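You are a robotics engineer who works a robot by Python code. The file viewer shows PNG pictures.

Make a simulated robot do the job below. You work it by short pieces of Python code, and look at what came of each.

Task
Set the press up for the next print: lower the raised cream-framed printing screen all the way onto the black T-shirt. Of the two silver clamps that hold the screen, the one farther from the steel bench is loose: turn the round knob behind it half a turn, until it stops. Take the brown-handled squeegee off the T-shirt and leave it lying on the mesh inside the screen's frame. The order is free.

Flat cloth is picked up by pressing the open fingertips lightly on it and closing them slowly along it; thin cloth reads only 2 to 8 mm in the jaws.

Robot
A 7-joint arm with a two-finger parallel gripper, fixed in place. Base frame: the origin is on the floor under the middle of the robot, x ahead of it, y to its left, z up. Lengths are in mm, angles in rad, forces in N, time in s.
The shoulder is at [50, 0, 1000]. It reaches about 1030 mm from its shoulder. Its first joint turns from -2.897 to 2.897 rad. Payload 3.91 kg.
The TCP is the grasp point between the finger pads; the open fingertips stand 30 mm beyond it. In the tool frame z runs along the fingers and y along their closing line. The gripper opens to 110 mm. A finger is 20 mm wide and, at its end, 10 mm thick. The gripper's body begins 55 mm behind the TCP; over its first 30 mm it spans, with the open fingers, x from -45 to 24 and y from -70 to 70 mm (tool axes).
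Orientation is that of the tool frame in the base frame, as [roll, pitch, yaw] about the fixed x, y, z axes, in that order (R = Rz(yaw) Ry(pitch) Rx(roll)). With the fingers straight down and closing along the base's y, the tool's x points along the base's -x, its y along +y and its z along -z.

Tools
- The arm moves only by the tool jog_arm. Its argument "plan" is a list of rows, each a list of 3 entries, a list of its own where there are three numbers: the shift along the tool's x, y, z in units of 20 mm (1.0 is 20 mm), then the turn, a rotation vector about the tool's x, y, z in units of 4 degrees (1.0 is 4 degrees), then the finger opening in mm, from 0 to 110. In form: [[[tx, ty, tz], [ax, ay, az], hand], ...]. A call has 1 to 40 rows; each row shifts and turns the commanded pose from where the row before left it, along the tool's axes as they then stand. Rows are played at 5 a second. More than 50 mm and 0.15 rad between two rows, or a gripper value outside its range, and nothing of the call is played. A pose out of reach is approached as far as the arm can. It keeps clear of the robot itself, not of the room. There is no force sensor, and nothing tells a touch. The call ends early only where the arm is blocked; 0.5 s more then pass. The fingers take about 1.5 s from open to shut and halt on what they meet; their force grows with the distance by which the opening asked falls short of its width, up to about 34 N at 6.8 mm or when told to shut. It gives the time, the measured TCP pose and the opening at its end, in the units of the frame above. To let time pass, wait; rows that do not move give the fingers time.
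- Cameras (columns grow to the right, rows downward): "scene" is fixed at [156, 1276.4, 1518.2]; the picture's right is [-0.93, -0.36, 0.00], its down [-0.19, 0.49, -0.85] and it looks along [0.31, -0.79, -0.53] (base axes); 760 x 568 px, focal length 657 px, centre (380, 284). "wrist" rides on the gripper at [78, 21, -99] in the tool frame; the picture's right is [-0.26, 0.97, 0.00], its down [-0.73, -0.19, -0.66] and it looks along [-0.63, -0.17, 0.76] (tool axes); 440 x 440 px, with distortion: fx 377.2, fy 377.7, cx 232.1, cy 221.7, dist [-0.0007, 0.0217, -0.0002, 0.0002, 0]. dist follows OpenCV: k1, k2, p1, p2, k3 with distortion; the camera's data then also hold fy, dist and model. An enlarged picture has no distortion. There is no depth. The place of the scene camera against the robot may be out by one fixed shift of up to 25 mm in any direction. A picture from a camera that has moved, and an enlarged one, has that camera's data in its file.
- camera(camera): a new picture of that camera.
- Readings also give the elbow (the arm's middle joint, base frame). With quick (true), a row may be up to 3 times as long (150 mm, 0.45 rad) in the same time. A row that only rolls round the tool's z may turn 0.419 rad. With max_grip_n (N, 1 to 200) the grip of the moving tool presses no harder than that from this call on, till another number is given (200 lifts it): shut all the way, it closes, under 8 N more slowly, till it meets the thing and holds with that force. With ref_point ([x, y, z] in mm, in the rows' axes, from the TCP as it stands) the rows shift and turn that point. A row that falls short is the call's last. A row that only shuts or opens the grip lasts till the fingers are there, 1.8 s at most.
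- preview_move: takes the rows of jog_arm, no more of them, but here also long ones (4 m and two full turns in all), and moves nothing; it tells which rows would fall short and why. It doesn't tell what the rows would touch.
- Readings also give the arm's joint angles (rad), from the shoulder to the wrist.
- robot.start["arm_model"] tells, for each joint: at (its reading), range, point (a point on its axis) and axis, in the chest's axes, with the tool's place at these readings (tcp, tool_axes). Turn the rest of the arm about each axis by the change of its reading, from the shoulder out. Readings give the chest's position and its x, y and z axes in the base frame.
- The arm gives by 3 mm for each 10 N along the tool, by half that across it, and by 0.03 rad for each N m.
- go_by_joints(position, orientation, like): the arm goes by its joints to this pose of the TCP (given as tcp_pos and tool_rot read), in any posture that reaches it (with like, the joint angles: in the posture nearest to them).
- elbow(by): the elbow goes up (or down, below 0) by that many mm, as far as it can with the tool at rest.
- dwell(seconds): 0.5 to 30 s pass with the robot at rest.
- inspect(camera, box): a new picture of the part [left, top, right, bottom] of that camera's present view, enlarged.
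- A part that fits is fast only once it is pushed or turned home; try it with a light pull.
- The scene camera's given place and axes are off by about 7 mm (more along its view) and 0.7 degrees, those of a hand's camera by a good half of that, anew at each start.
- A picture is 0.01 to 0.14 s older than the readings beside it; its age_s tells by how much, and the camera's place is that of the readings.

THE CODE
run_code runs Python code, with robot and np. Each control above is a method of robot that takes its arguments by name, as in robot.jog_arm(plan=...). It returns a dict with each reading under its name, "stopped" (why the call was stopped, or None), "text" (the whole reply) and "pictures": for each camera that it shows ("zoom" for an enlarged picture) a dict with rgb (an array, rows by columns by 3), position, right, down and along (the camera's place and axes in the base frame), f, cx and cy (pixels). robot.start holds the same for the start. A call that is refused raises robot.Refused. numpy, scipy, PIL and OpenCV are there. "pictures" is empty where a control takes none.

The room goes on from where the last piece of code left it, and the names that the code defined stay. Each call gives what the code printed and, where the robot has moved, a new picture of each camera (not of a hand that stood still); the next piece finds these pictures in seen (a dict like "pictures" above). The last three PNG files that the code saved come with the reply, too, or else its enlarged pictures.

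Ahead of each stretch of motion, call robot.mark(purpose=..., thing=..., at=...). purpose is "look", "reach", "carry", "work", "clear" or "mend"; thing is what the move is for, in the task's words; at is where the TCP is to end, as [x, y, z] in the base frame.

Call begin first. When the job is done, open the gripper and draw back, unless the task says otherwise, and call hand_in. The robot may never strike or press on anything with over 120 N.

Request:
begin()

```text
The code runs in /workdir/runs/start0.
time: 0.0
tcp_pos: [447.9, 299.8, 1245.3]
tool_rot: [-3.141, 0.0, -3.14]
width: 109.8
joint angles: [-0.63, 0.14, 0.017, 1.431, -0.002, 1.571, 0.648]
elbow: [128.6, 56.3, 1410.7]
chest position: [0.3, -0.2, 1000.8]
chest axes: [[1.0, 0.0, 0.0], [0.0, 1.0, -0.0001], [0.0, 0.0001, 1.0]]
at 0 s; pictures: scene, wrist
```

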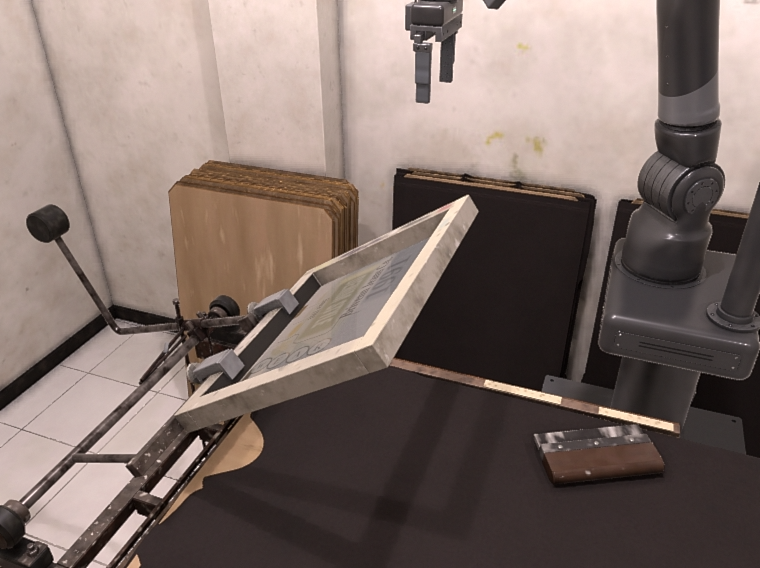

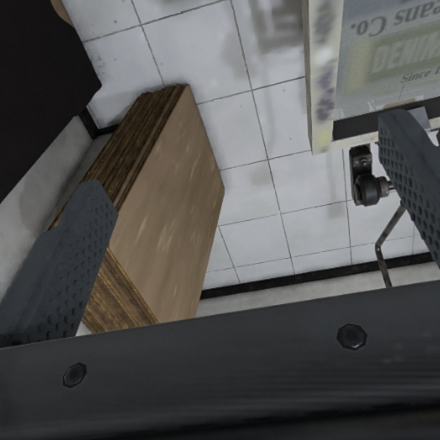

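```python
import json
from PIL import Image
s=robot.start
for k,v in s.items():
    if k!='pictures': print(k, v)
for k,p in s['pictures'].items():
    print(k,{a:b for a,b in p.items() if a!='rgb'})
Image.fromarray(s['pictures']['scene']['rgb']).resize((1520,1136),Image.LANCZOS).save('scene0.png')
```

```text
stopped None
text time: 0.0
tcp_pos: [447.9, 299.8, 1245.3]
tool_rot: [-3.141, 0.0, -3.14]
width: 109.8
joint angles: [-0.63, 0.14, 0.017, 1.431, -0.002, 1.571, 0.648]
elbow: [128.6, 56.3, 1410.7]
chest position: [0.3, -0.2, 1000.8]
chest axes: [[1.0, 0.0, 0.0], [0.0, 1.0, -0.0001], [0.0, 0.0001, 1.0]]
time 0.0
tcp_pos [447.9, 299.8, 1245.3]
tool_rot [-3.141, 0.0, -3.14]
width 109.8
joint angles [-0.63, 0.14, 0.017, 1.431, -0.002, 1.571, 0.648]
elbow [128.6, 56.3, 1410.7]
chest position [0.3, -0.2, 1000.8]
chest axes [[1.0, 0.0, 0.0], [0.0, 1.0, -0.0001], [0.0, 0.0001, 1.0]]
arm_model {'at': [-0.62971, 0.13998, 0.01798, 1.4303, -0.00262, 1.57132, 0.64734], 'range': [[-2.86234, 2.86234], [-1.46608, 2.05949], [-2.56563, 2.56563], [0.03491, 2.56563], [-2.86234, 2.86234], [-2.00713, 2.00713], [-3.00197, 3.00197]], 'point': [[50.0, 0.0, -179.8], [50.0, -0.1, 0.2], [64.2, 10.3, 125.0], [128.6, 58.1, 410.6], [230.7, 135.2, 450.3], [447.6, 299.2, 450.5], [447.7, 299.2, 380.5]], 'axis': [[0.0, 0.0001, -1.0], [-0.5889, 0.8082, 0.0], [0.1127, 0.0821, 0.9902], [-0.6031, 0.7976, 0.0025], [0.7976, 0.6031, 0.0006], [-0.6031, 0.7976, 0.0], [0.0001, 0.0, -1.0]], 'slides': [False, False, False, False, False, False, False], 'tcp': [447.7, 299.2, 245.5], 'tool_axes': [[-1.0, 0.0, -0.0001], [0.0, 1.0, 0.0], [0.0001, 0.0, -1.0]]}
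scene {'position': array([ 156. , 1276.4, 1518.2]), 'right': array([-0.9312, -0.3645,  0.    ]), 'down': array([-0.1916,  0.4895, -0.8507]), 'along': array([ 0.31  , -0.7922, -0.5257]), 'f': 656.9, 'cx': 380.0, 'cy': 284.0, 'age_s': 0.108}
wrist {'position': array([ 369.1,  320.7, 1342.2]), 'right': array([ 2.572e-01,  9.664e-01, -6.000e-04]), 'down': array([ 0.7306, -0.194 ,  0.6547]), 'along': array([ 0.6326, -0.1688, -0.7559]), 'f': 377.2, 'cx': 232.1, 'cy': 221.7, 'fy': 377.7, 'dist': array([-0.0007,  0.0217, -0.0002,  0.0002,  0.    ]), 'model': 'radial', 'age_s': 0.091}
at 0 s; pictures: scene0.png
```

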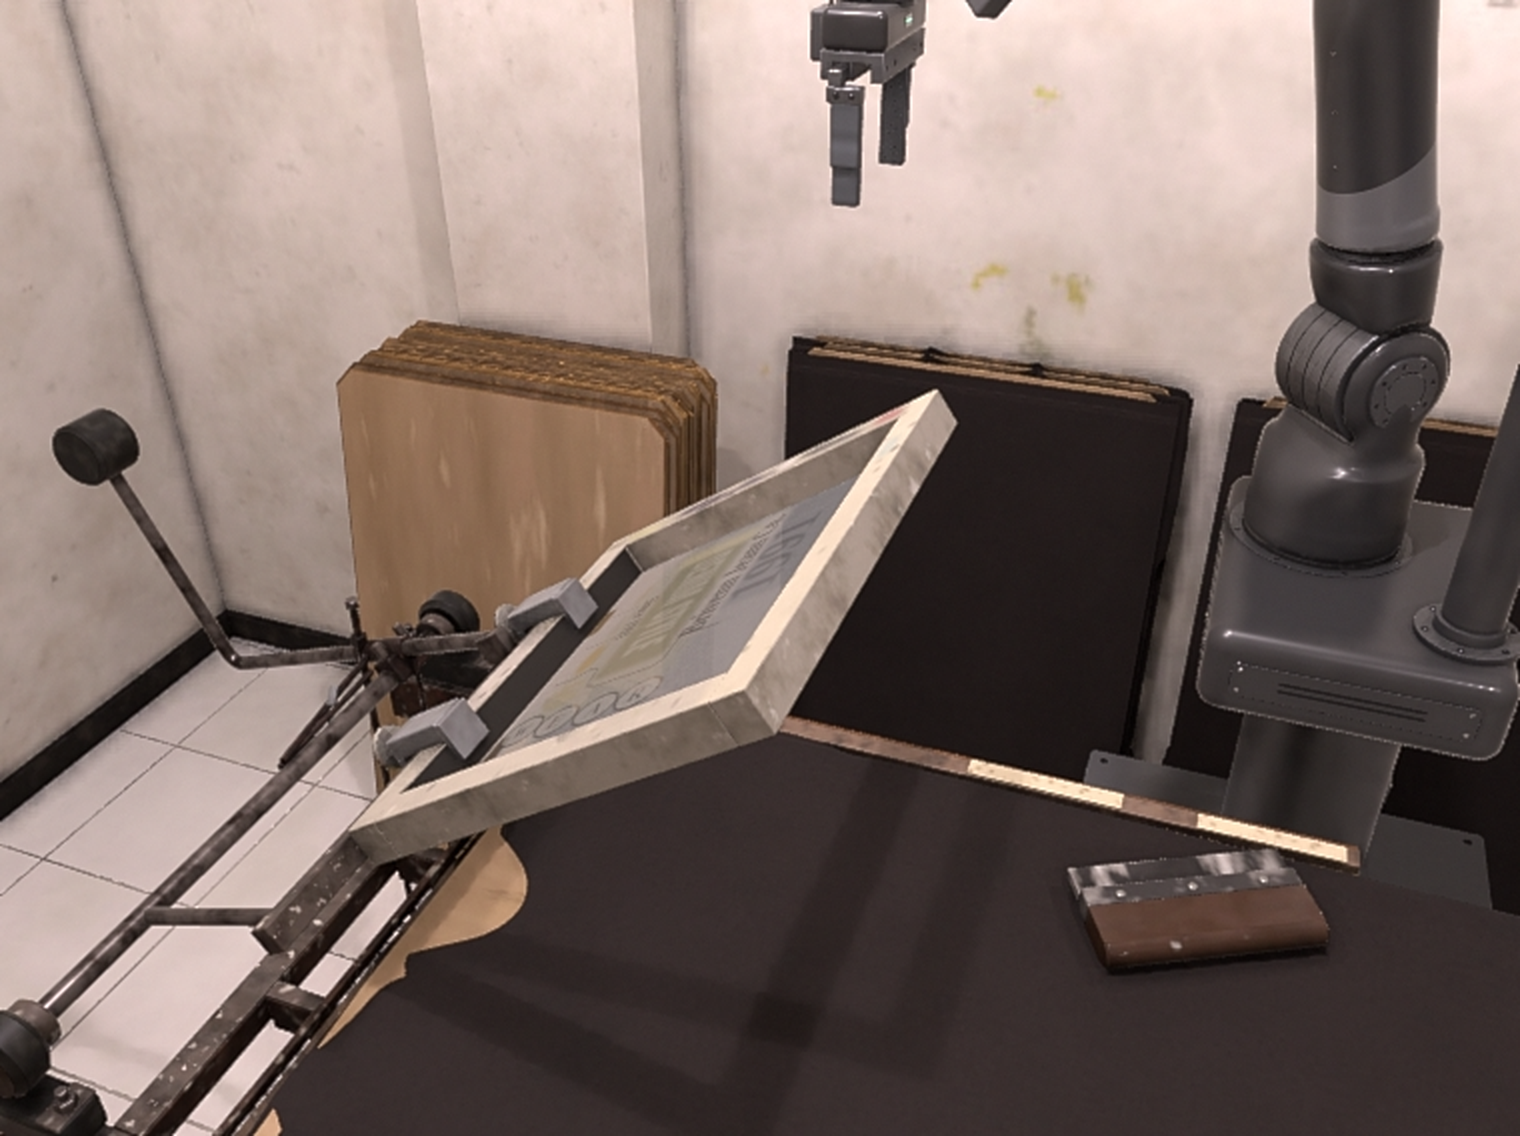

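```python
def zoom(cam, box, name):
    r=robot.inspect(camera=cam, box=box)
    p=r['pictures']['zoom']
    Image.fromarray(p['rgb']).save(name)
    print(name,p['rgb'].shape,{a:b for a,b in p.items() if a!='rgb'})
    return p
z1=zoom('scene',[160,265,320,385],'z1.png')
z2=zoom('scene',[160,320,280,430],'z2.png')
z3=zoom('wrist',[290,60,440,260],'z3.png')
```

```text
z1.png (568, 760, 3) {'position': array([ 156. , 1276.4, 1518.2]), 'right': array([-0.9312, -0.3645,  0.    ]), 'down': array([-0.1916,  0.4895, -0.8507]), 'along': array([ 0.31  , -0.7922, -0.5257]), 'f': 3109.4, 'cx': 1042.7, 'cy': 89.9, 'age_s': 0.108}
z2.png (568, 760, 3) {'position': array([ 156. , 1276.4, 1518.2]), 'right': array([-0.9312, -0.3645,  0.    ]), 'down': array([-0.1916,  0.4895, -0.8507]), 'along': array([ 0.31  , -0.7922, -0.5257]), 'f': 3392.0, 'cx': 1206.2, 'cy': -185.9, 'age_s': 0.108}
z3.png (440, 440, 3) {'position': array([ 369.1,  320.7, 1342.2]), 'right': array([ 2.572e-01,  9.664e-01, -6.000e-04]), 'down': array([ 0.7306, -0.194 ,  0.6547]), 'along': array([ 0.6326, -0.1688, -0.7559]), 'f': 831.5, 'cx': -70.6, 'cy': 355.6, 'age_s': 0.091}
at 0 s; pictures: z1.png, z2.png, z3.png
```

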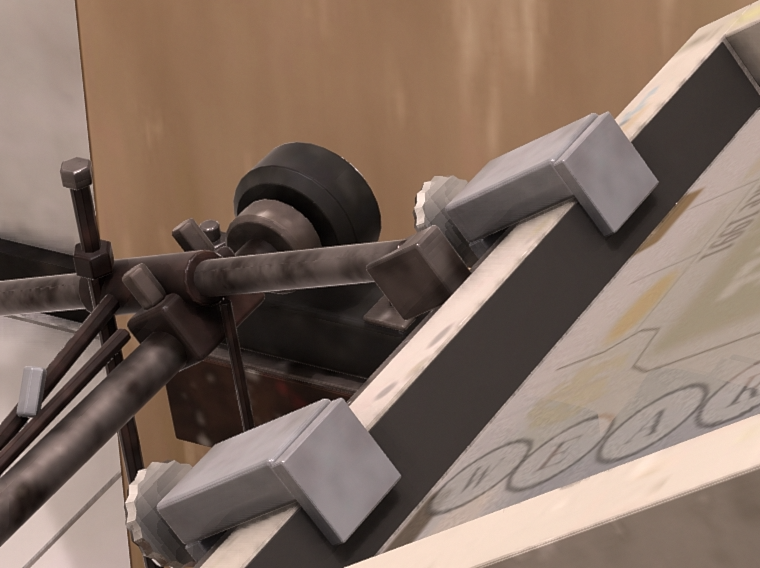

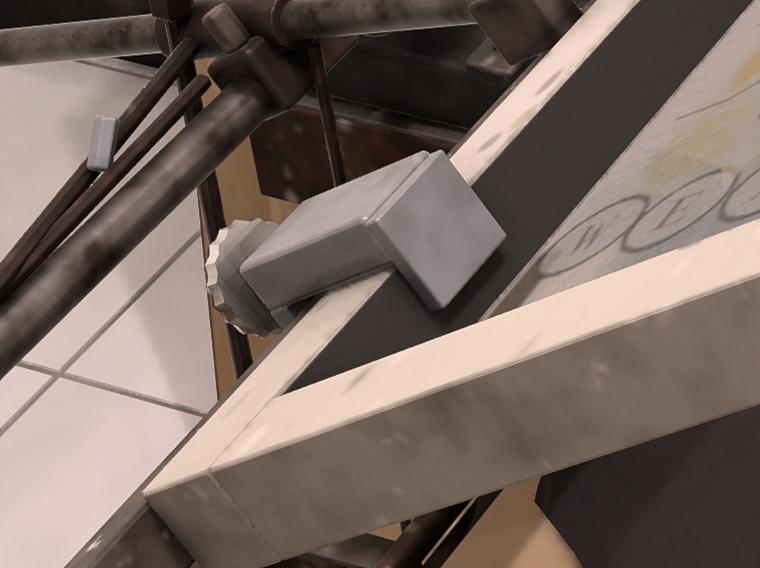

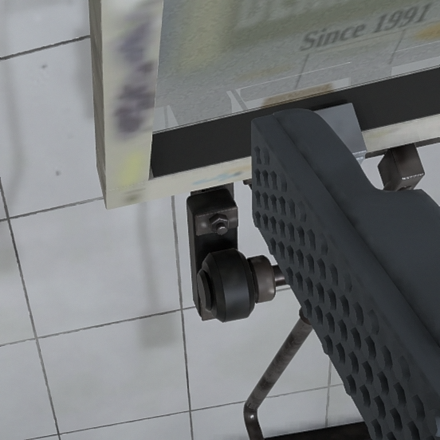

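```python
import cv2
from scipy.spatial.transform import Rotation as Rot
np.set_printoptions(precision=3,suppress=True)
def ray(p,u,v):
    if 'dist' in p and p.get('dist') is not None:
        K=np.array([[p['f'],0,p['cx']],[0,p.get('fy',p['f']),p['cy']],[0,0,1]])
        x,y=cv2.undistortPoints(np.array([[[u,v]]],float),K,np.array(p['dist']))[0,0]
    else:
        x=(u-p['cx'])/p['f'];y=(v-p['cy'])/p['f']
    d=np.array(p['along'])+x*np.array(p['right'])+y*np.array(p['down'])
    return np.array(p['position'],float),d/np.linalg.norm(d)
def tri(*rs):
    A=np.zeros((3,3));b=np.zeros(3)
    for o,d in rs:
        M=np.eye(3)-np.outer(d,d);A+=M;b+=M@o
    X=np.linalg.solve(A,b)
    return X,[round(float(np.linalg.norm(np.cross(X-o,d))),1) for o,d in rs]
def onz(r,z):
    o,d=r;return o+d*(z-o[2])/d[2]
def onplane(r,P,n):
    o,d=r;return o+d*np.dot(np.array(P)-o,n)/np.dot(d,n)
def proj(p,X):
    X=np.array(X,float)-p['position']
    x=X@p['right'];y=X@p['down'];z=X@p['along']
    x/=z;y/=z
    if p.get('dist') is not None:
        k=p['dist'];r2=x*x+y*y;f=1+k[0]*r2+k[1]*r2*r2;x=x*f;y=y*f
    return np.array([p['cx']+p['f']*x,p['cy']+p.get('fy',p['f'])*y])
S0=s['pictures']['scene'];W0=s['pictures']['wrist']
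print(tri(ray(z1,700,29),ray(z3,107,208)))
print('inner',tri(ray(z1,724,40),ray(z3,149,179)))
print('clamp',tri(ray(z1,608,112),ray(z3,352,103)))
for X in ([447.9,354.8,1215.3],[447.9,244.8,1215.3],[447.9,364.8,1215.3]): print(proj(S0,X))
z4=zoom('scene',[510,400,690,510],'z4.png')
z5=zoom('scene',[340,180,500,400],'z5.png')
z6=zoom('scene',[0,380,280,568],'z6.png')
```

```text
(array([654.961, 357.57 , 902.261]), [3.8, 3.8])
inner (array([632.265, 381.975, 916.262]), [3.1, 3.1])
clamp (array([612.943, 485.49 , 941.684]), [14.8, 14.8])
[422.979 116.811]
[444.154  97.315]
[420.865 118.757]
z4.png (568, 760, 3) {'position': array([ 156. , 1276.4, 1518.2]), 'right': array([-0.931, -0.364,  0.   ]), 'down': array([-0.192,  0.489, -0.851]), 'along': array([ 0.31 , -0.792, -0.526]), 'f': 2773.6, 'cx': -548.9, 'cy': -438.0, 'age_s': 0.108}
z5.png (568, 760, 3) {'position': array([ 156. , 1276.4, 1518.2]), 'right': array([-0.931, -0.364,  0.   ]), 'down': array([-0.192,  0.489, -0.851]), 'along': array([ 0.31 , -0.792, -0.526]), 'f': 1696.0, 'cx': 276.7, 'cy': 268.5, 'age_s': 0.108}
z6.png (568, 760, 3) {'position': array([ 156. , 1276.4, 1518.2]), 'right': array([-0.931, -0.364,  0.   ]), 'down': array([-0.192,  0.489, -0.851]), 'along': array([ 0.31 , -0.792, -0.526]), 'f': 1783.0, 'cx': 1031.4, 'cy': -202.9, 'age_s': 0.108}
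at 0 s; pictures: z4.png, z5.png, z6.png
```

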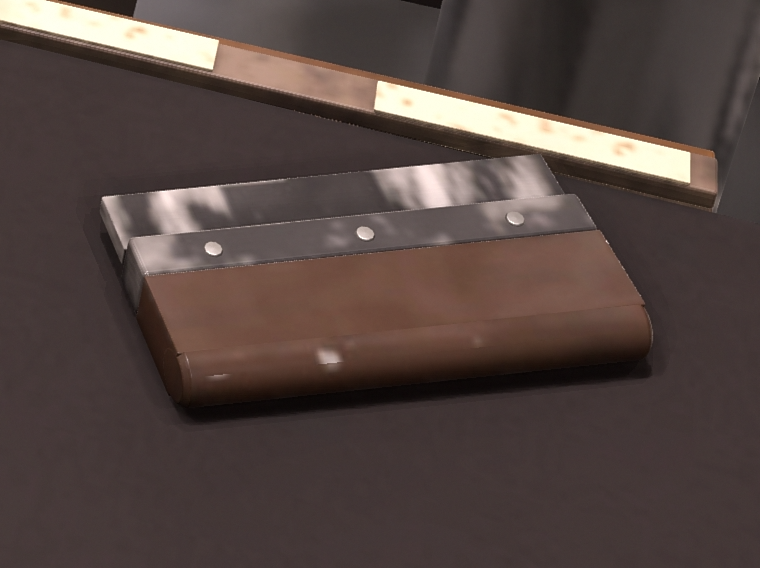

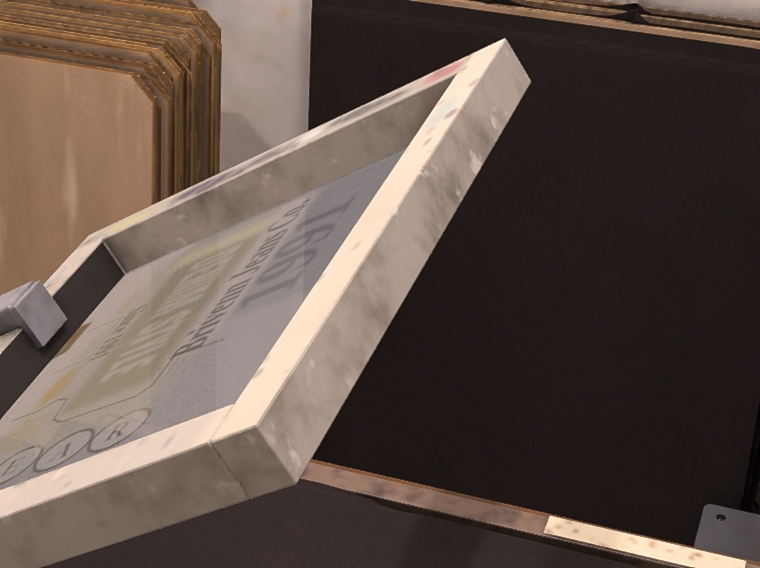

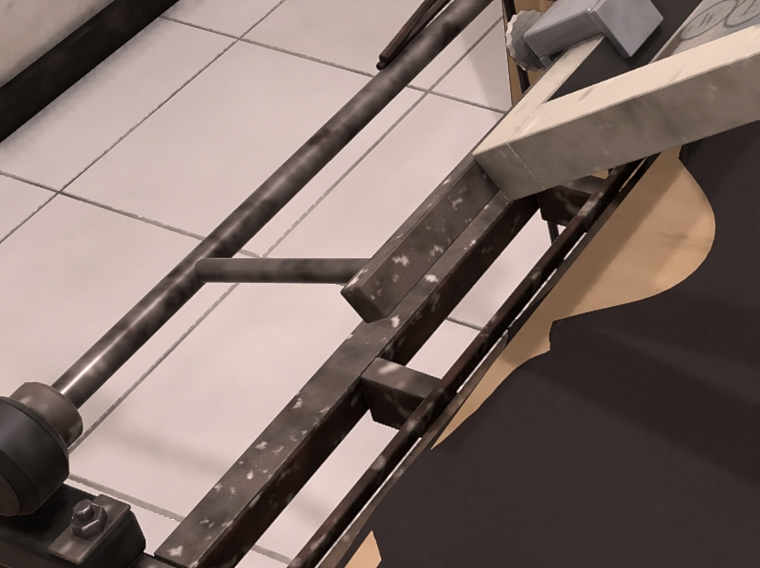

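```python
z7=zoom('scene',[385,0,505,110],'z7.png')
z8=zoom('wrist',[0,0,220,220],'z8.png')
z9=zoom('wrist',[220,0,440,220],'z9.png')
```

```text
z7.png (568, 760, 3) {'position': array([ 156. , 1276.4, 1518.2]), 'right': array([-0.931, -0.364,  0.   ]), 'down': array([-0.192,  0.489, -0.851]), 'along': array([ 0.31 , -0.792, -0.526]), 'f': 3392.0, 'cx': 44.4, 'cy': 1466.5, 'age_s': 0.108}
z8.png (440, 440, 3) {'position': array([ 369.1,  320.7, 1342.2]), 'right': array([ 0.257,  0.966, -0.001]), 'down': array([ 0.731, -0.194,  0.655]), 'along': array([ 0.633, -0.169, -0.756]), 'f': 756.2, 'cx': 464.1, 'cy': 442.9, 'age_s': 0.091}
z9.png (440, 440, 3) {'position': array([ 369.1,  320.7, 1342.2]), 'right': array([ 0.257,  0.966, -0.001]), 'down': array([ 0.731, -0.194,  0.655]), 'along': array([ 0.633, -0.169, -0.756]), 'f': 755.9, 'cx': 24.1, 'cy': 442.8, 'age_s': 0.091}
at 0 s; pictures: z7.png, z8.png, z9.png
```

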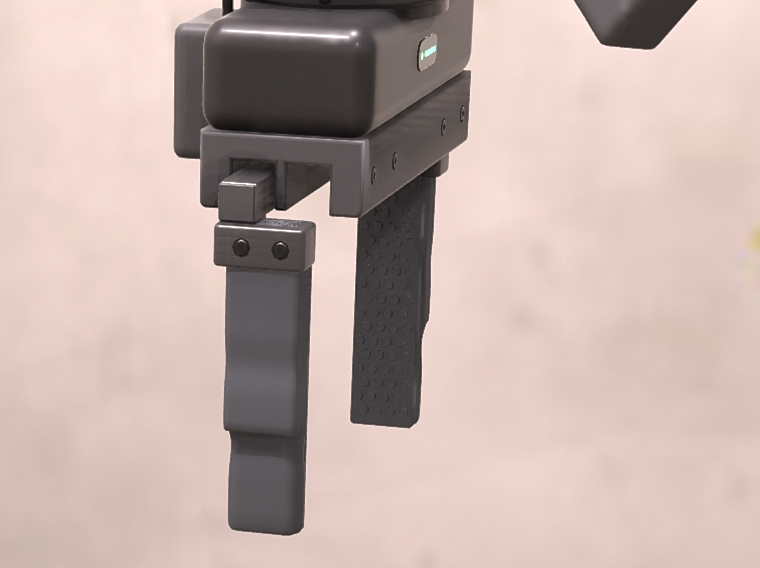

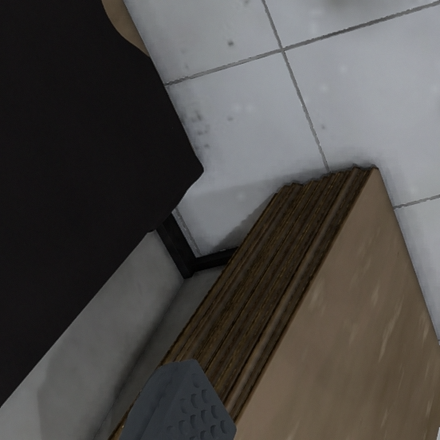

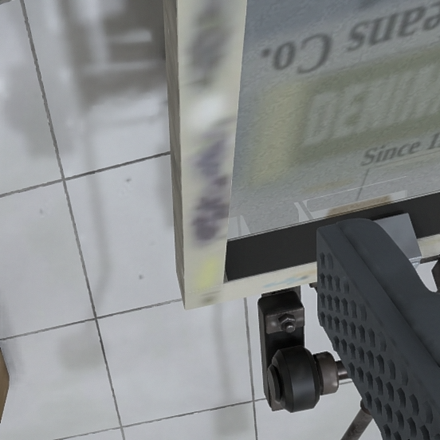

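```python
for X,uv in (([447.9,364.7,1215.3],(264,533)),([447.9,244.9,1215.3],(381,426))):
    o,d=ray(z7,*uv);X=np.array(X);t=(X-o)@d
    print(proj(z7,X),uv,'shift',X-(o+t*d))
print(proj(W0,[457.9,354.7,1215.3]),proj(W0,[437.9,354.7,1215.3]),proj(W0,[457.9,244.9,1215.3]),proj(W0,[437.9,244.9,1215.3]))
SH=np.array([0,8,-20.])
def rs(p,u,v):
    o,d=ray(p,u,v);return o+SH,d
print(tri(rs(z1,700,29),ray(z3,107,208)))
print('inner',tri(rs(z1,724,40),ray(z3,149,179)))
print('inner mesh',tri(rs(z5,127,274),ray(z3,151,131)))
print('clamp',tri(rs(z1,608,112),ray(z3,352,103)))
print('block',tri(rs(z1,432,226),ray(z3,415,170)))
```

```text
[255.524 613.143] (264, 533) shift [ -0.243   6.441 -21.248]
[375.577 502.609] (381, 426) shift [ -1.047   5.73  -22.27 ]
[375.916 157.666] [375.07  110.257] [116.937 213.684] [ 94.586 176.752]
(array([663.187, 358.7  , 880.084]), [1.2, 1.2])
inner (array([639.732, 384.211, 894.654]), [1.8, 1.8])
inner mesh (array([618.834, 390.89 , 876.303]), [1.7, 1.7])
clamp (array([618.428, 491.601, 922.412]), [10.0, 10.0])
block (array([674.308, 537.112, 896.823]), [0.5, 0.5])
at 0 s; pictures: none, as the robot has not moved
```

```python
from scipy.optimize import least_squares
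SH=np.array([-0.6,6,-21.8])
def ps(p,X): return proj(p,np.array(X)-SH)
def frame_axes(yaw,t):
    h=np.array([-np.sin(yaw),np.cos(yaw),0]);b=np.array([-np.cos(yaw),-np.sin(yaw),0]);z=np.array([0,0,1.])
    u=b*np.cos(t)+z*np.sin(t);n=-b*np.sin(t)+z*np.cos(t)
    return h,u,n
def res(q):
    A=q[:3];h,u,n=frame_axes(q[3],q[4]);W,L,T,wd=q[5:9]
    r=[]
    for p,X,uv in [(z1,A,(700,29)),(z5,A+L*u,(505,39)),(z5,A+L*u+W*h,(257,427)),(z2,A+W*h,(144,493)),(z5,A+L*u-T*n,(531,81)),(z5,A+L*u+W*h-T*n,(298,483)),(z6,A+W*h-T*n,(507,201)),
        (z1,A+wd*(u+h),(724,40)),(z5,A+(L-wd)*u+(W-wd)*h,(234,404)),(z2,A+wd*u+(W-wd)*h,(277,396)),(z5,A+(L-wd)*u+wd*h,(457,75))]:
        r+=list((ps(p,X)-uv)/p['f']*1000)
    for p,X,uv in [(z3,A,(107,208)),(z3,A+wd*(u+h),(149,179))]:
        r+=list((proj(p,X)-uv)/p['f']*1000)
    return np.array(r)
f=least_squares(res,[663,359,880,0,0.6,450,400,40,25]);print(f.x,f.fun)
q=f.x;A=q[:3];h,u,n=frame_axes(q[3],q[4]);print(h,u,n,np.degrees(q[3:5]))
for X in (A,A+q[6]*u,A+q[6]*u+q[5]*h,A+q[5]*h):print(X)
```

```text
[662.486 357.709 881.042   0.017   0.591 411.296 349.573  31.124  27.404] [-1.182 -2.1   -0.949  0.051  2.161 -1.615 -1.65  -1.017 -1.654  0.758
  1.125 -0.041  0.457 -1.115 -2.367 -2.321  0.151  0.958 -3.745  1.011
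 -2.079 -0.199 -2.39  -1.964  0.676 -2.765]
[-0.017  1.     0.   ] [-0.831 -0.014  0.557] [0.557 0.009 0.831] [ 0.949 33.833]
[662.486 357.709 881.042]
[ 372.15   352.899 1075.677]
[ 365.338  764.139 1075.677]
[655.675 768.948 881.042]
at 0 s; pictures: none, as the robot has not moved
```

```python
print('hub',tri(rs(z1,258,243),ray(z3,273,278)))
print('bolt',tri(rs(z1,210,227),ray(z3,221,226)))
# hinge bar: line along h through unknown point
for uv,p in (((60,400),z6),((300,170),z6),((480,10),z6),((0,520),z1),((165,355),z1)):
    print([onz(rs(p,*uv),z).round(0) for z in (780,800,820)])
for z in (740,760,780,800):
    print(z,[onz(rs(z4,*uv),z).round(0) for uv in ((0,42),(715,209))],[onz(rs(z4,*uv),z+25).round(0) for uv in ((101,197),(541,153),(648,308),(178,355))])
z10=zoom('scene',[230,280,310,340],'z10.png')
z11=zoom('scene',[175,340,255,400],'z11.png')
z12=zoom('wrist',[330,90,440,200],'z12.png')
```

```text
hub (array([793.571, 478.422, 822.431]), [1.6, 1.6])
bolt (array([799.69 , 458.707, 791.59 ]), [32.9, 32.9])
[array([818., 905., 780.]), array([800., 916., 800.]), array([781., 926., 820.])]
[array([819., 732., 780.]), array([801., 748., 800.]), array([782., 763., 820.])]
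[array([812., 573., 780.]), array([794., 593., 800.]), array([776., 613., 820.])]
[array([819., 612., 780.]), array([800., 630., 800.]), array([782., 649., 820.])]
[array([822., 507., 780.]), array([803., 529., 800.]), array([785., 550., 820.])]
740 [array([259., 406., 740.]), array([-11., 401., 740.])] [array([204., 505., 765.]), array([ 55., 423., 765.]), array([ 16., 490., 765.]), array([166., 571., 765.])]
760 [array([257., 429., 760.]), array([ -6., 424., 760.])] [array([203., 526., 785.]), array([ 58., 446., 785.]), array([ 20., 511., 785.]), array([166., 591., 785.])]
780 [array([254., 452., 780.]), array([ -2., 447., 780.])] [array([201., 548., 805.]), array([ 61., 470., 805.]), array([ 24., 533., 805.]), array([165., 610., 805.])]
800 [array([251., 476., 800.]), array([  2., 471., 800.])] [array([200., 569., 825.]), array([ 64., 493., 825.]), array([ 28., 555., 825.]), array([165., 629., 825.])]
z10.png (568, 760, 3) {'position': array([ 156. , 1276.4, 1518.2]), 'right': array([-0.931, -0.364,  0.   ]), 'down': array([-0.192,  0.489, -0.851]), 'along': array([ 0.31 , -0.792, -0.526]), 'f': 6218.8, 'cx': 1421.3, 'cy': 37.9, 'age_s': 0.108}
z11.png (568, 760, 3) {'position': array([ 156. , 1276.4, 1518.2]), 'right': array([-0.931, -0.364,  0.   ]), 'down': array([-0.192,  0.489, -0.851]), 'along': array([ 0.31 , -0.792, -0.526]), 'f': 6218.8, 'cx': 1942.0, 'cy': -530.1, 'age_s': 0.108}
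z12.png (440, 440, 3) {'position': array([ 369.1,  320.7, 1342.2]), 'right': array([ 0.257,  0.966, -0.001]), 'down': array([ 0.731, -0.194,  0.655]), 'along': array([ 0.633, -0.169, -0.756]), 'f': 1512.3, 'cx': -392.2, 'cy': 526.7, 'age_s': 0.091}
at 0 s; pictures: z10.png, z11.png, z12.png
```

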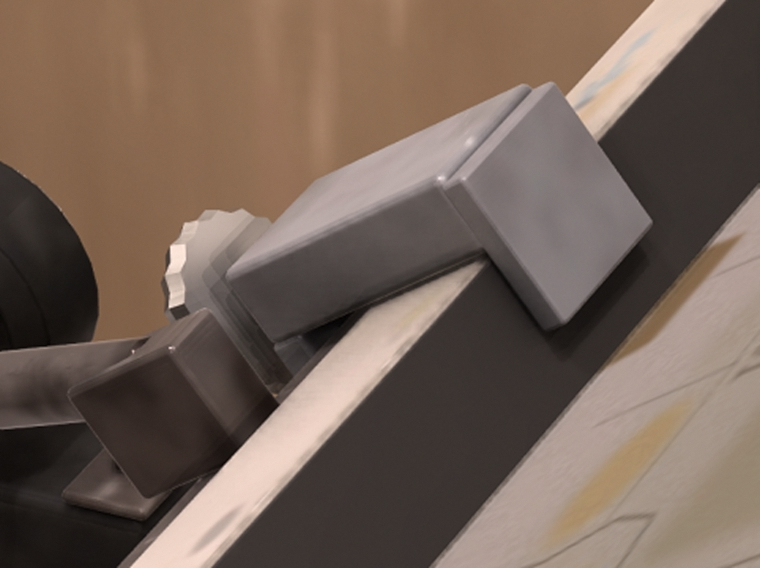

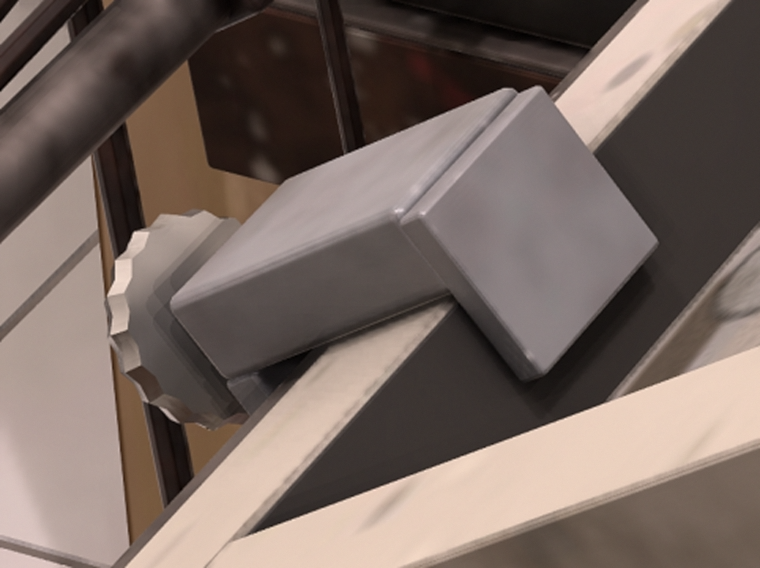

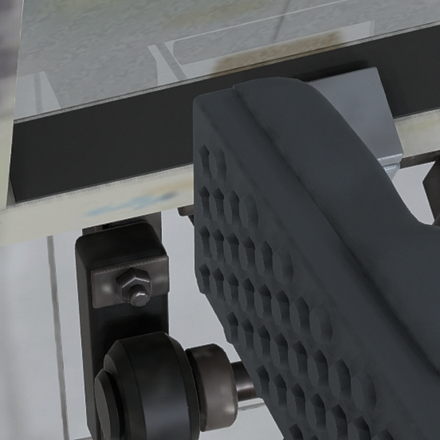

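```python
from scipy.spatial.transform import Slerp
def Rm(rpy): return Rot.from_euler('xyz',rpy).as_matrix()
cmd={'p':np.array(s['tcp_pos'],float),'R':Rm(s['tool_rot']),'w':110.}
def Ryz(y,z):
    z=np.array(z,float);z/=np.linalg.norm(z);y=np.array(y,float);y=y-z*(y@z);y/=np.linalg.norm(y)
    return np.column_stack([np.cross(y,z),y,z])
def rows_from(poses,c=None):
    c=c or cmd;p,R=c['p'],c['R'];rows=[]
    for P,Q,w in poses:
        rows.append([[float(a) for a in R.T@(P-p)/20],[float(a) for a in np.degrees(Rot.from_matrix(R.T@Q).as_rotvec())/4],float(w)])
        p,R=P,Q
    return rows
def path(wps,v=36,om=0.12,c=None,smooth=True,nmin=2):
    # wps: list of (p,R,w); rounded corners, eased ends
    c=c or cmd
    P=[c['p']]+[np.array(a[0],float) for a in wps];Rs=[c['R']]+[a[1] for a in wps];Wd=[c['w']]+[a[2] for a in wps]
    d=[max(np.linalg.norm(P[i+1]-P[i])/v,Rot.from_matrix(Rs[i].T@Rs[i+1]).magnitude()/om,1e-3) for i in range(len(wps))]
    T=np.concatenate([[0],np.cumsum(d)]);N=max(nmin,int(np.ceil(T[-1]+1.2)))
    wt=np.ones(N);wt[0]=0.45;wt[-1]=0.35
    ts=np.cumsum(wt)/wt.sum()*T[-1];ts[-1]=T[-1]
    sl=Slerp(T,Rot.from_matrix(Rs));P=np.array(P)
    out=[]
    for t in ts:
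        hw=min(0.9,t,T[-1]-t) if smooth else 0
        tt=np.clip(t+np.linspace(-hw,hw,7),0,T[-1])
        out.append((np.array([np.interp(tt,T,P[:,k]).mean() for k in range(3)]),sl(tt).mean().as_matrix(),float(np.interp(t,T,Wd))))
    return out
log=[]
def show(r):
    print({k:r[k] for k in ('time','tcp_pos','tool_rot','width','joint angles','elbow','stopped') if k in r})
    if 'tcp_pos' in r:
        print(' err',np.array(r['tcp_pos'])-cmd['p'],np.degrees(Rot.from_matrix(Rm(r['tool_rot'])@cmd['R'].T).as_rotvec()))
def play(poses,**kw):
    global last
    rows=rows_from(poses)
    assert len(rows)<=40,len(rows)
    r=robot.jog_arm(plan=rows,**kw)
    cmd['p'],cmd['R'],cmd['w']=poses[-1]
    last=r;log.append(r);show(r)
    if r['stopped']: print(r['text'])
    return r
def prev(poses,c=None):
    r=robot.preview_move(plan=rows_from(poses,c));print(len(poses),r['text']);return r
G=A+(q[6]-q[8]/2)*u+185*h
Rg=Ryz(u,-n)
pre=G+100*n
print(G,pre,Rg)
pp=path([(pre,Rg,75)])
prev(pp)
```

```text
[ 380.466  538.063 1068.048] [ 436.136  538.985 1151.114] [[ 0.017 -0.831 -0.557]
 [-1.    -0.014 -0.009]
 [ 0.     0.557 -0.831]]
16 every row is in reach
at 0 s; pictures: scene, wrist
```

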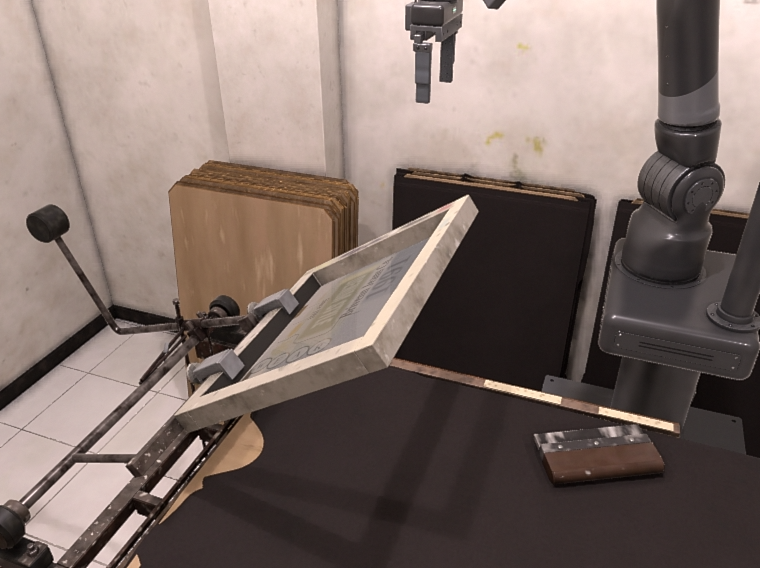

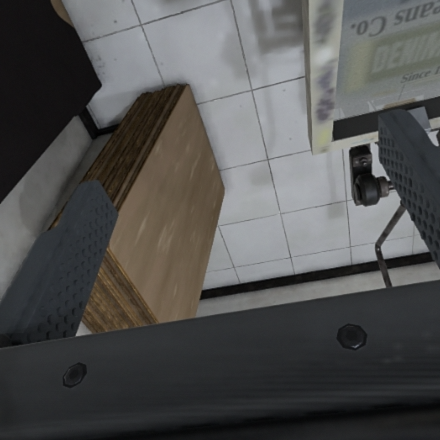

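```python
Rmid=Ryz([-1,0.2,0.15],[-0.15,0.36,-0.92])
mid=np.array([442,450,1205.])
robot.mark(purpose='reach',thing='cream-framed printing screen',at=[float(a) for a in G])
r=play(path([(mid,Rmid,85)]))
```

```text
{'time': 3.4, 'tcp_pos': [443.3, 450.5, 1205.4], 'tool_rot': [2.906, 0.325, -1.822], 'width': 88.8, 'joint angles': [-0.545, 0.312, 0.248, 1.351, 0.304, 1.344, -0.63], 'elbow': [189.5, 95.0, 1387.0], 'stopped': None}
 err [1.3 0.5 0.4] [-0.131  0.014 -0.227]
at 3 s; pictures: scene, wrist
```

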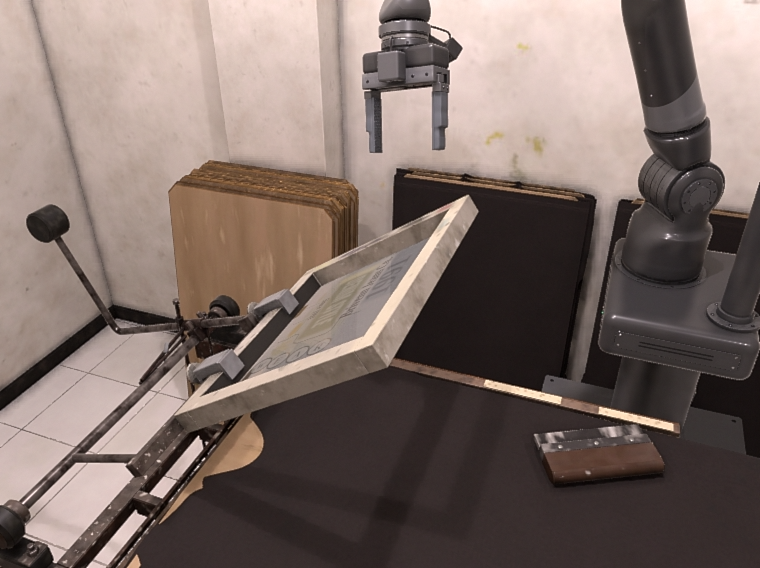

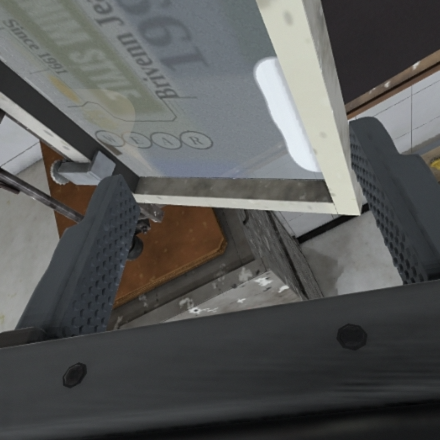

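```python
W1=seen['wrist'];S1=seen['scene'];r1=last
a1=zoom('wrist',[100,150,360,350],'a1.png')
a2=zoom('wrist',[30,120,150,240],'a2.png')
a3=zoom('scene',[340,50,480,160],'a3.png')
```

```text
a1.png (440, 440, 3) {'position': array([ 416.9,  346.2, 1275.7]), 'right': array([-0.867,  0.4  ,  0.298]), 'down': array([0.458, 0.4  , 0.794]), 'along': array([ 0.199,  0.825, -0.529]), 'f': 638.3, 'cx': 223.5, 'cy': 172.1, 'age_s': 0.113}
a2.png (440, 440, 3) {'position': array([ 416.9,  346.2, 1275.7]), 'right': array([-0.867,  0.4  ,  0.298]), 'down': array([0.458, 0.4  , 0.794]), 'along': array([ 0.199,  0.825, -0.529]), 'f': 1385.3, 'cx': 741.3, 'cy': 372.7, 'age_s': 0.113}
a3.png (568, 760, 3) {'position': array([ 156. , 1276.4, 1518.2]), 'right': array([-0.931, -0.364,  0.   ]), 'down': array([-0.192,  0.489, -0.851]), 'along': array([ 0.31 , -0.792, -0.526]), 'f': 3392.0, 'cx': 225.1, 'cy': 1208.3, 'age_s': 0.096}
at 3 s; pictures: a1.png, a2.png, a3.png
```

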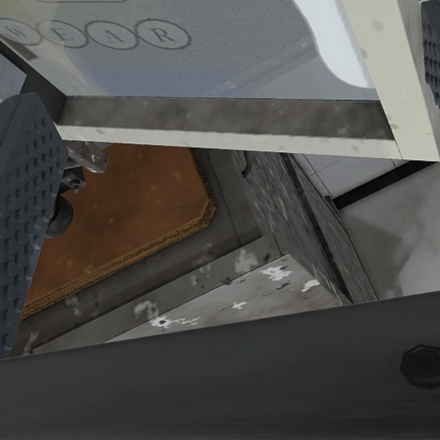

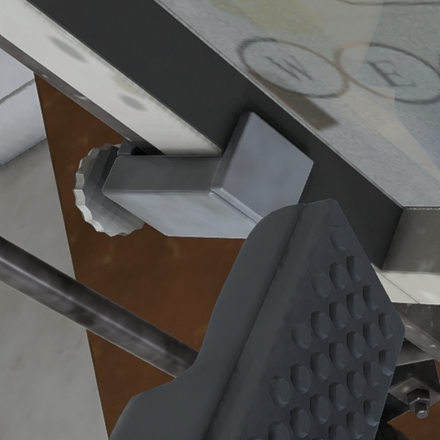

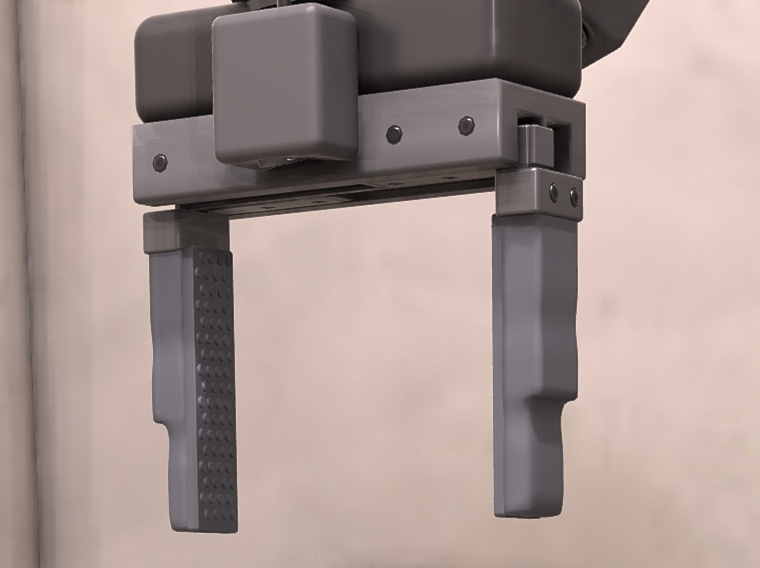

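```python
def corr(p,cs,cw):
    p2=dict(p);B=np.column_stack([p['right'],p['down'],p['along']])
    if abs(p['position'][1]-1276.4)<0.5:
        p2['position']=p['position']+cs[:3];B=B@Rot.from_rotvec(np.radians(cs[3:6])).as_matrix()
    else:
        p2['position']=p['position']+B@cw[:3];B=B@Rot.from_rotvec(np.radians(cw[3:6])).as_matrix()
    p2['right'],p2['down'],p2['along']=B.T
    return p2
def toolpt(r,v): return np.array(r['tcp_pos'])+Rm(r['tool_rot'])@np.array(v,float)
def obs_list(q):
    A=q[:3];h,u,n=frame_axes(q[3],q[4]);W,L,T,wd=q[5:9]
    F=lambda a,b,c:A+a*h+b*u+c*n
    O=[(z1,A,(700,29)),(z5,F(0,L,0),(505,39)),(z5,F(W,L,0),(257,427)),(z2,F(W,0,0),(144,493)),(z5,F(0,L,-T),(531,81)),(z5,F(W,L,-T),(298,483)),(z6,F(W,0,-T),(507,201)),
       (z1,F(wd,wd,0),(724,40)),(z5,F(W-wd,L-wd,0),(234,404)),(z2,F(W-wd,wd,0),(277,396)),(z5,F(wd,L-wd,0),(457,75)),
       (z3,A,(107,208)),(z3,F(wd,wd,0),(149,179)),(z3,F(wd,wd,-T),(151,131)),(z5,F(wd,wd,-T),(127,274)),
       (a1,F(W,L,0),(439,162)),(a1,F(W-wd,L-wd,0),(395,140)),(a1,F(W-wd,L-wd,-T),(381,102)),(a1,F(W-wd,wd,-T),(68,96)),(a2,F(W-wd,wd,-T),(403,207)),
       (z7,toolpt(s,[0,64.9,30]),(264,533)),(z7,toolpt(s,[0,-54.9,30]),(381,426)),
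       (a3,toolpt(r1,[-10,-q[9]/2,30]),(198,532)),(a3,toolpt(r1,[10,-q[9]/2,30]),(237,533)),(a3,toolpt(r1,[-10,q[9]/2,30]),(495,517)),
       (z12,toolpt(s,[10,54.9,30]),(194,96)),(z12,toolpt(s,[-10,54.9,30]),(197,288))]
    return O
def res(x):
    q=x[:10];cs=x[10:16];cw=x[16:22];r=[]
    for p,X,uv in obs_list(q):
        d=np.linalg.norm(X-p['position'])
        r+=list((proj(corr(p,cs,cw),X)-uv)/p['f']*d/1.0)
    r+=list(cs[:3]/15)+list(cs[3:]/0.5)+list(cw[:3]/2.5)+list(cw[3:]/0.3)
    return np.array(r)
f=least_squares(res,list(q)+[86]+list(SH)+[0]*9,loss='soft_l1');x=f.x;print(x[:10],x[10:16],x[16:22]);print(f.fun[:-12].reshape(-1,2).T)
```

```text
[657.375 357.842 887.396  -0.003   0.595 401.494 345.671  29.784  28.432
  90.392] [ 13.87   -8.457 -22.125  -0.202   0.381   0.599] [-0.977 -1.461  0.649  0.048  0.052 -0.102]
[[ 0.918  1.194  0.671 -0.192  0.359 -0.247  1.394 -0.457 -0.924 -0.513
  -1.885  0.047  3.944 -4.058 -0.425  0.06  -3.749 10.895 -0.169  0.179
  -0.007  0.082 -0.261  0.228  0.004 -0.109 -0.162]
 [-0.676 -0.293 -0.704  0.217 -0.197 -0.243 -0.686 -0.605  0.671  0.758
   0.992 -0.056 -0.936  1.174  1.179 -0.519  0.621 -0.25  -0.076  0.154
   0.616  0.143 -0.455 -0.252  0.088  0.095 -0.211]]
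at 3 s; pictures: none, as the robot has not moved
```

```python
def obs_list(q):
    A=q[:3];h,u,n=frame_axes(q[3],q[4]);W,L,T,wd=q[5:9];Tm=q[10];wb=q[11]
    F=lambda a,b,c:A+a*h+b*u+c*n
    O=[(z1,A,(700,29)),(z5,F(0,L,0),(505,39)),(z5,F(W,L,0),(257,427)),(z2,F(W,0,0),(144,493)),(z5,F(0,L,-T),(531,81)),(z5,F(W,L,-T),(298,483)),(z6,F(W,0,-T),(507,201)),
       (z1,F(wd,wb,0),(724,40)),(z5,F(W-wd,L-wd,0),(234,404)),(z2,F(W-wd,wb,0),(277,396)),(z5,F(wd,L-wd,0),(457,75)),
       (z3,A,(107,208)),(z3,F(wd,wb,0),(149,179)),(z3,F(wd,wb,-Tm),(151,131)),(z5,F(wd,wb,-Tm),(127,274)),
       (a1,F(W,L,0),(439,162)),(a1,F(W-wd,L-wd,0),(395,140)),(a1,F(W-wd,L-wd,-Tm),(381,102)),(a1,F(W-wd,wb,-Tm),(68,96)),(a2,F(W-wd,wb,-Tm),(403,207)),
       (z7,toolpt(s,[0,64.9,30]),(264,533)),(z7,toolpt(s,[0,-54.9,30]),(381,426)),
       (a3,toolpt(r1,[-10,-q[9]/2,30]),(198,532)),(a3,toolpt(r1,[10,-q[9]/2,30]),(237,533)),(a3,toolpt(r1,[-10,q[9]/2,30]),(495,517)),
       (z12,toolpt(s,[10,54.9,30]),(194,96)),(z12,toolpt(s,[-10,54.9,30]),(197,288))]
    return O
O=obs_list(np.r_[x[:10],30,28])
for i in (13,14,15,16,17,18,19): print(i,proj(corr(O[i][0],x[10:16],x[16:22]),O[i][1]),O[i][2])
a4=zoom('wrist',[270,120,390,240],'a4.png')
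a5=zoom('wrist',[220,0,380,160],'a5.png')
```

```text
13 [144.529 132.881] (151, 131)
14 [126.112 276.139] (127, 274)
15 [439.083 161.279] (439, 162)
16 [389.557 140.902] (395, 140)
17 [396.397 101.369] (381, 102)
18 [67.519 95.699] (68, 96)
19 [402.774 206.886] (403, 207)
a4.png (440, 440, 3) {'position': array([ 416.9,  346.2, 1275.7]), 'right': array([-0.867,  0.4  ,  0.298]), 'down': array([0.458, 0.4  , 0.794]), 'along': array([ 0.199,  0.825, -0.529]), 'f': 1384.2, 'cx': -139.3, 'cy': 372.6, 'age_s': 0.113}
a5.png (440, 440, 3) {'position': array([ 416.9,  346.2, 1275.7]), 'right': array([-0.867,  0.4  ,  0.298]), 'down': array([0.458, 0.4  , 0.794]), 'along': array([ 0.199,  0.825, -0.529]), 'f': 1038.4, 'cx': 33.1, 'cy': 608.6, 'age_s': 0.113}
at 3 s; pictures: a4.png, a5.png
```

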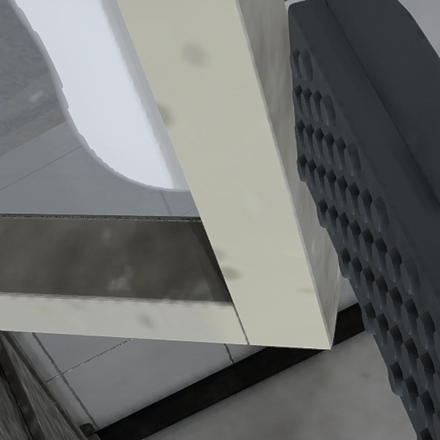

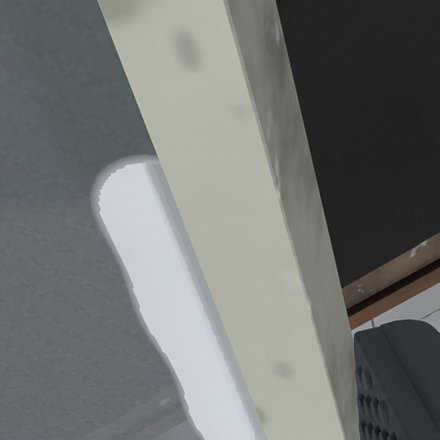

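```python
_ol=obs_list
def obs2(q):
    O=_ol(q);del O[17];return O
def res(x):
    q=x[:12];cs=x[12:18];cw=x[18:24];r=[]
    for p,X,uv in obs2(q):
        d=np.linalg.norm(X-p['position'])
        r+=list((proj(corr(p,cs,cw),X)-uv)/p['f']*d/1.0)
    r+=list(cs[:3]/15)+list(cs[3:]/0.5)+list(cw[:3]/2.5)+list(cw[3:]/0.3)
    return np.array(r)
f=least_squares(res,list(x[:10])+[30,28]+list(x[10:22]),loss='soft_l1');xx=f.x;print(xx[:12],xx[12:18],xx[18:24]);print(f.fun[:-12].reshape(-1,2).T)
q=xx[:12];CS=xx[12:18];CW=xx[18:24];A=q[:3];h,u,n=frame_axes(q[3],q[4])
def rc(p,a,b): return ray(corr(p,CS,CW),a,b)
def pc(p,X): return proj(corr(p,CS,CW),X)
def fc(X): return np.array([(X-A)@h,(X-A)@u,(X-A)@n])
for nm,rr in [('jaw bottom -y corner',(rc(z11,659,243),rc(a2,250,110))),('jaw bottom +y',(rc(z11,533,382),rc(a2,314,163))),('top front -y',(rc(z11,516,88),rc(a2,212,191))),('top rear -y',(rc(z11,290,176),rc(a2,102,191))),('top rear +y',(rc(z11,170,303),rc(a2,165,236))),('hub',(rc(z1,258,243),rc(z3,273,278)))]:
    X,e=tri(*rr);print(nm,X,fc(X),e)
```

```text
[660.637 358.32  882.678  -0.003   0.599 402.501 351.138  30.322  27.176
  91.203  29.665  30.831] [ 10.216  -3.298 -16.168  -0.422   0.282   0.518] [-0.955 -1.518  0.832  0.054  0.041 -0.054]
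[[-0.522  0.964  0.401 -0.322  0.342 -0.35   1.423  0.204 -0.466 -0.376
  -0.469  0.208  2.579 -5.437  0.059  0.692 -1.508 -0.103  0.247 -0.047
   0.068 -0.289  0.135 -0.092 -0.06  -0.097]
 [ 0.239 -0.169 -0.773  0.032  0.159 -0.192 -0.812 -1.073  0.962  1.17
  -0.002  0.127 -1.303  1.073  0.34  -0.859  0.925 -0.182  0.049  0.859
   0.214 -0.605 -0.461  0.225  0.065 -0.218]]
jaw bottom -y corner [622.003 642.693 889.496] [284.268  36.394 -16.566] [0.3, 0.3]
jaw bottom +y [622.64  677.958 889.431] [319.534  35.909 -16.315] [0.4, 0.4]
top front -y [643.052 643.705 914.522] [285.337  33.105  15.968] [0.5, 0.5]
top rear -y [689.451 643.069 883.926] [284.825 -22.468  16.832] [0.5, 0.5]
top rear +y [690.362 675.537 883.563] [317.297 -23.353  16.997] [0.2, 0.2]
hub [790.32  476.945 827.085] [ 118.974 -138.198   26.953] [1.2, 1.2]
at 3 s; pictures: none, as the robot has not moved
```

```python
hb=[(z6,60,402),(z6,300,170),(z6,480,10),(z1,0,515),(z1,165,355),(a2,0,259),(a2,190,363),(z12,245,381)]
def resh(v):
    P=np.array([v[0],560,v[1]]);r=[]
    for p,a,b in hb:
        o,d=rc(p,a,b);m=np.cross(d,h);m/=np.linalg.norm(m);r.append((P-o)@m)
    return np.array(r)
f=least_squares(resh,[790,820]);print(f.x,f.fun)
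H=np.array([f.x[0],560,f.x[1]]);print(fc(H))
# draw overlay
def overlay(p,pts,name,sc=1):
    im=np.ascontiguousarray(p['rgb'].copy())
    if sc!=1: im=cv2.resize(im,None,fx=sc,fy=sc,interpolation=cv2.INTER_CUBIC)
    for X in pts:
        a=(pc(p,X)+0.5)*sc-0.5;cv2.circle(im,(int(round(a[0])),int(round(a[1]))),1,(255,0,0),-1)
    Image.fromarray(im).save(name)
overlay(S0,[H+t*h for t in np.arange(-200,450,10)],'o1.png',2)
overlay(W1,[H+t*h for t in np.arange(-200,450,10)],'o2.png',2)
overlay(W0,[H+t*h for t in np.arange(-200,450,10)],'o3.png',2)
```

```text
[810.649 797.152] [-1.683 -1.255  5.423 -0.995 -0.881 -0.228  0.859 -1.243]
[ 202.084 -171.673   13.55 ]
at 3 s; pictures: o1.png, o2.png, o3.png
```

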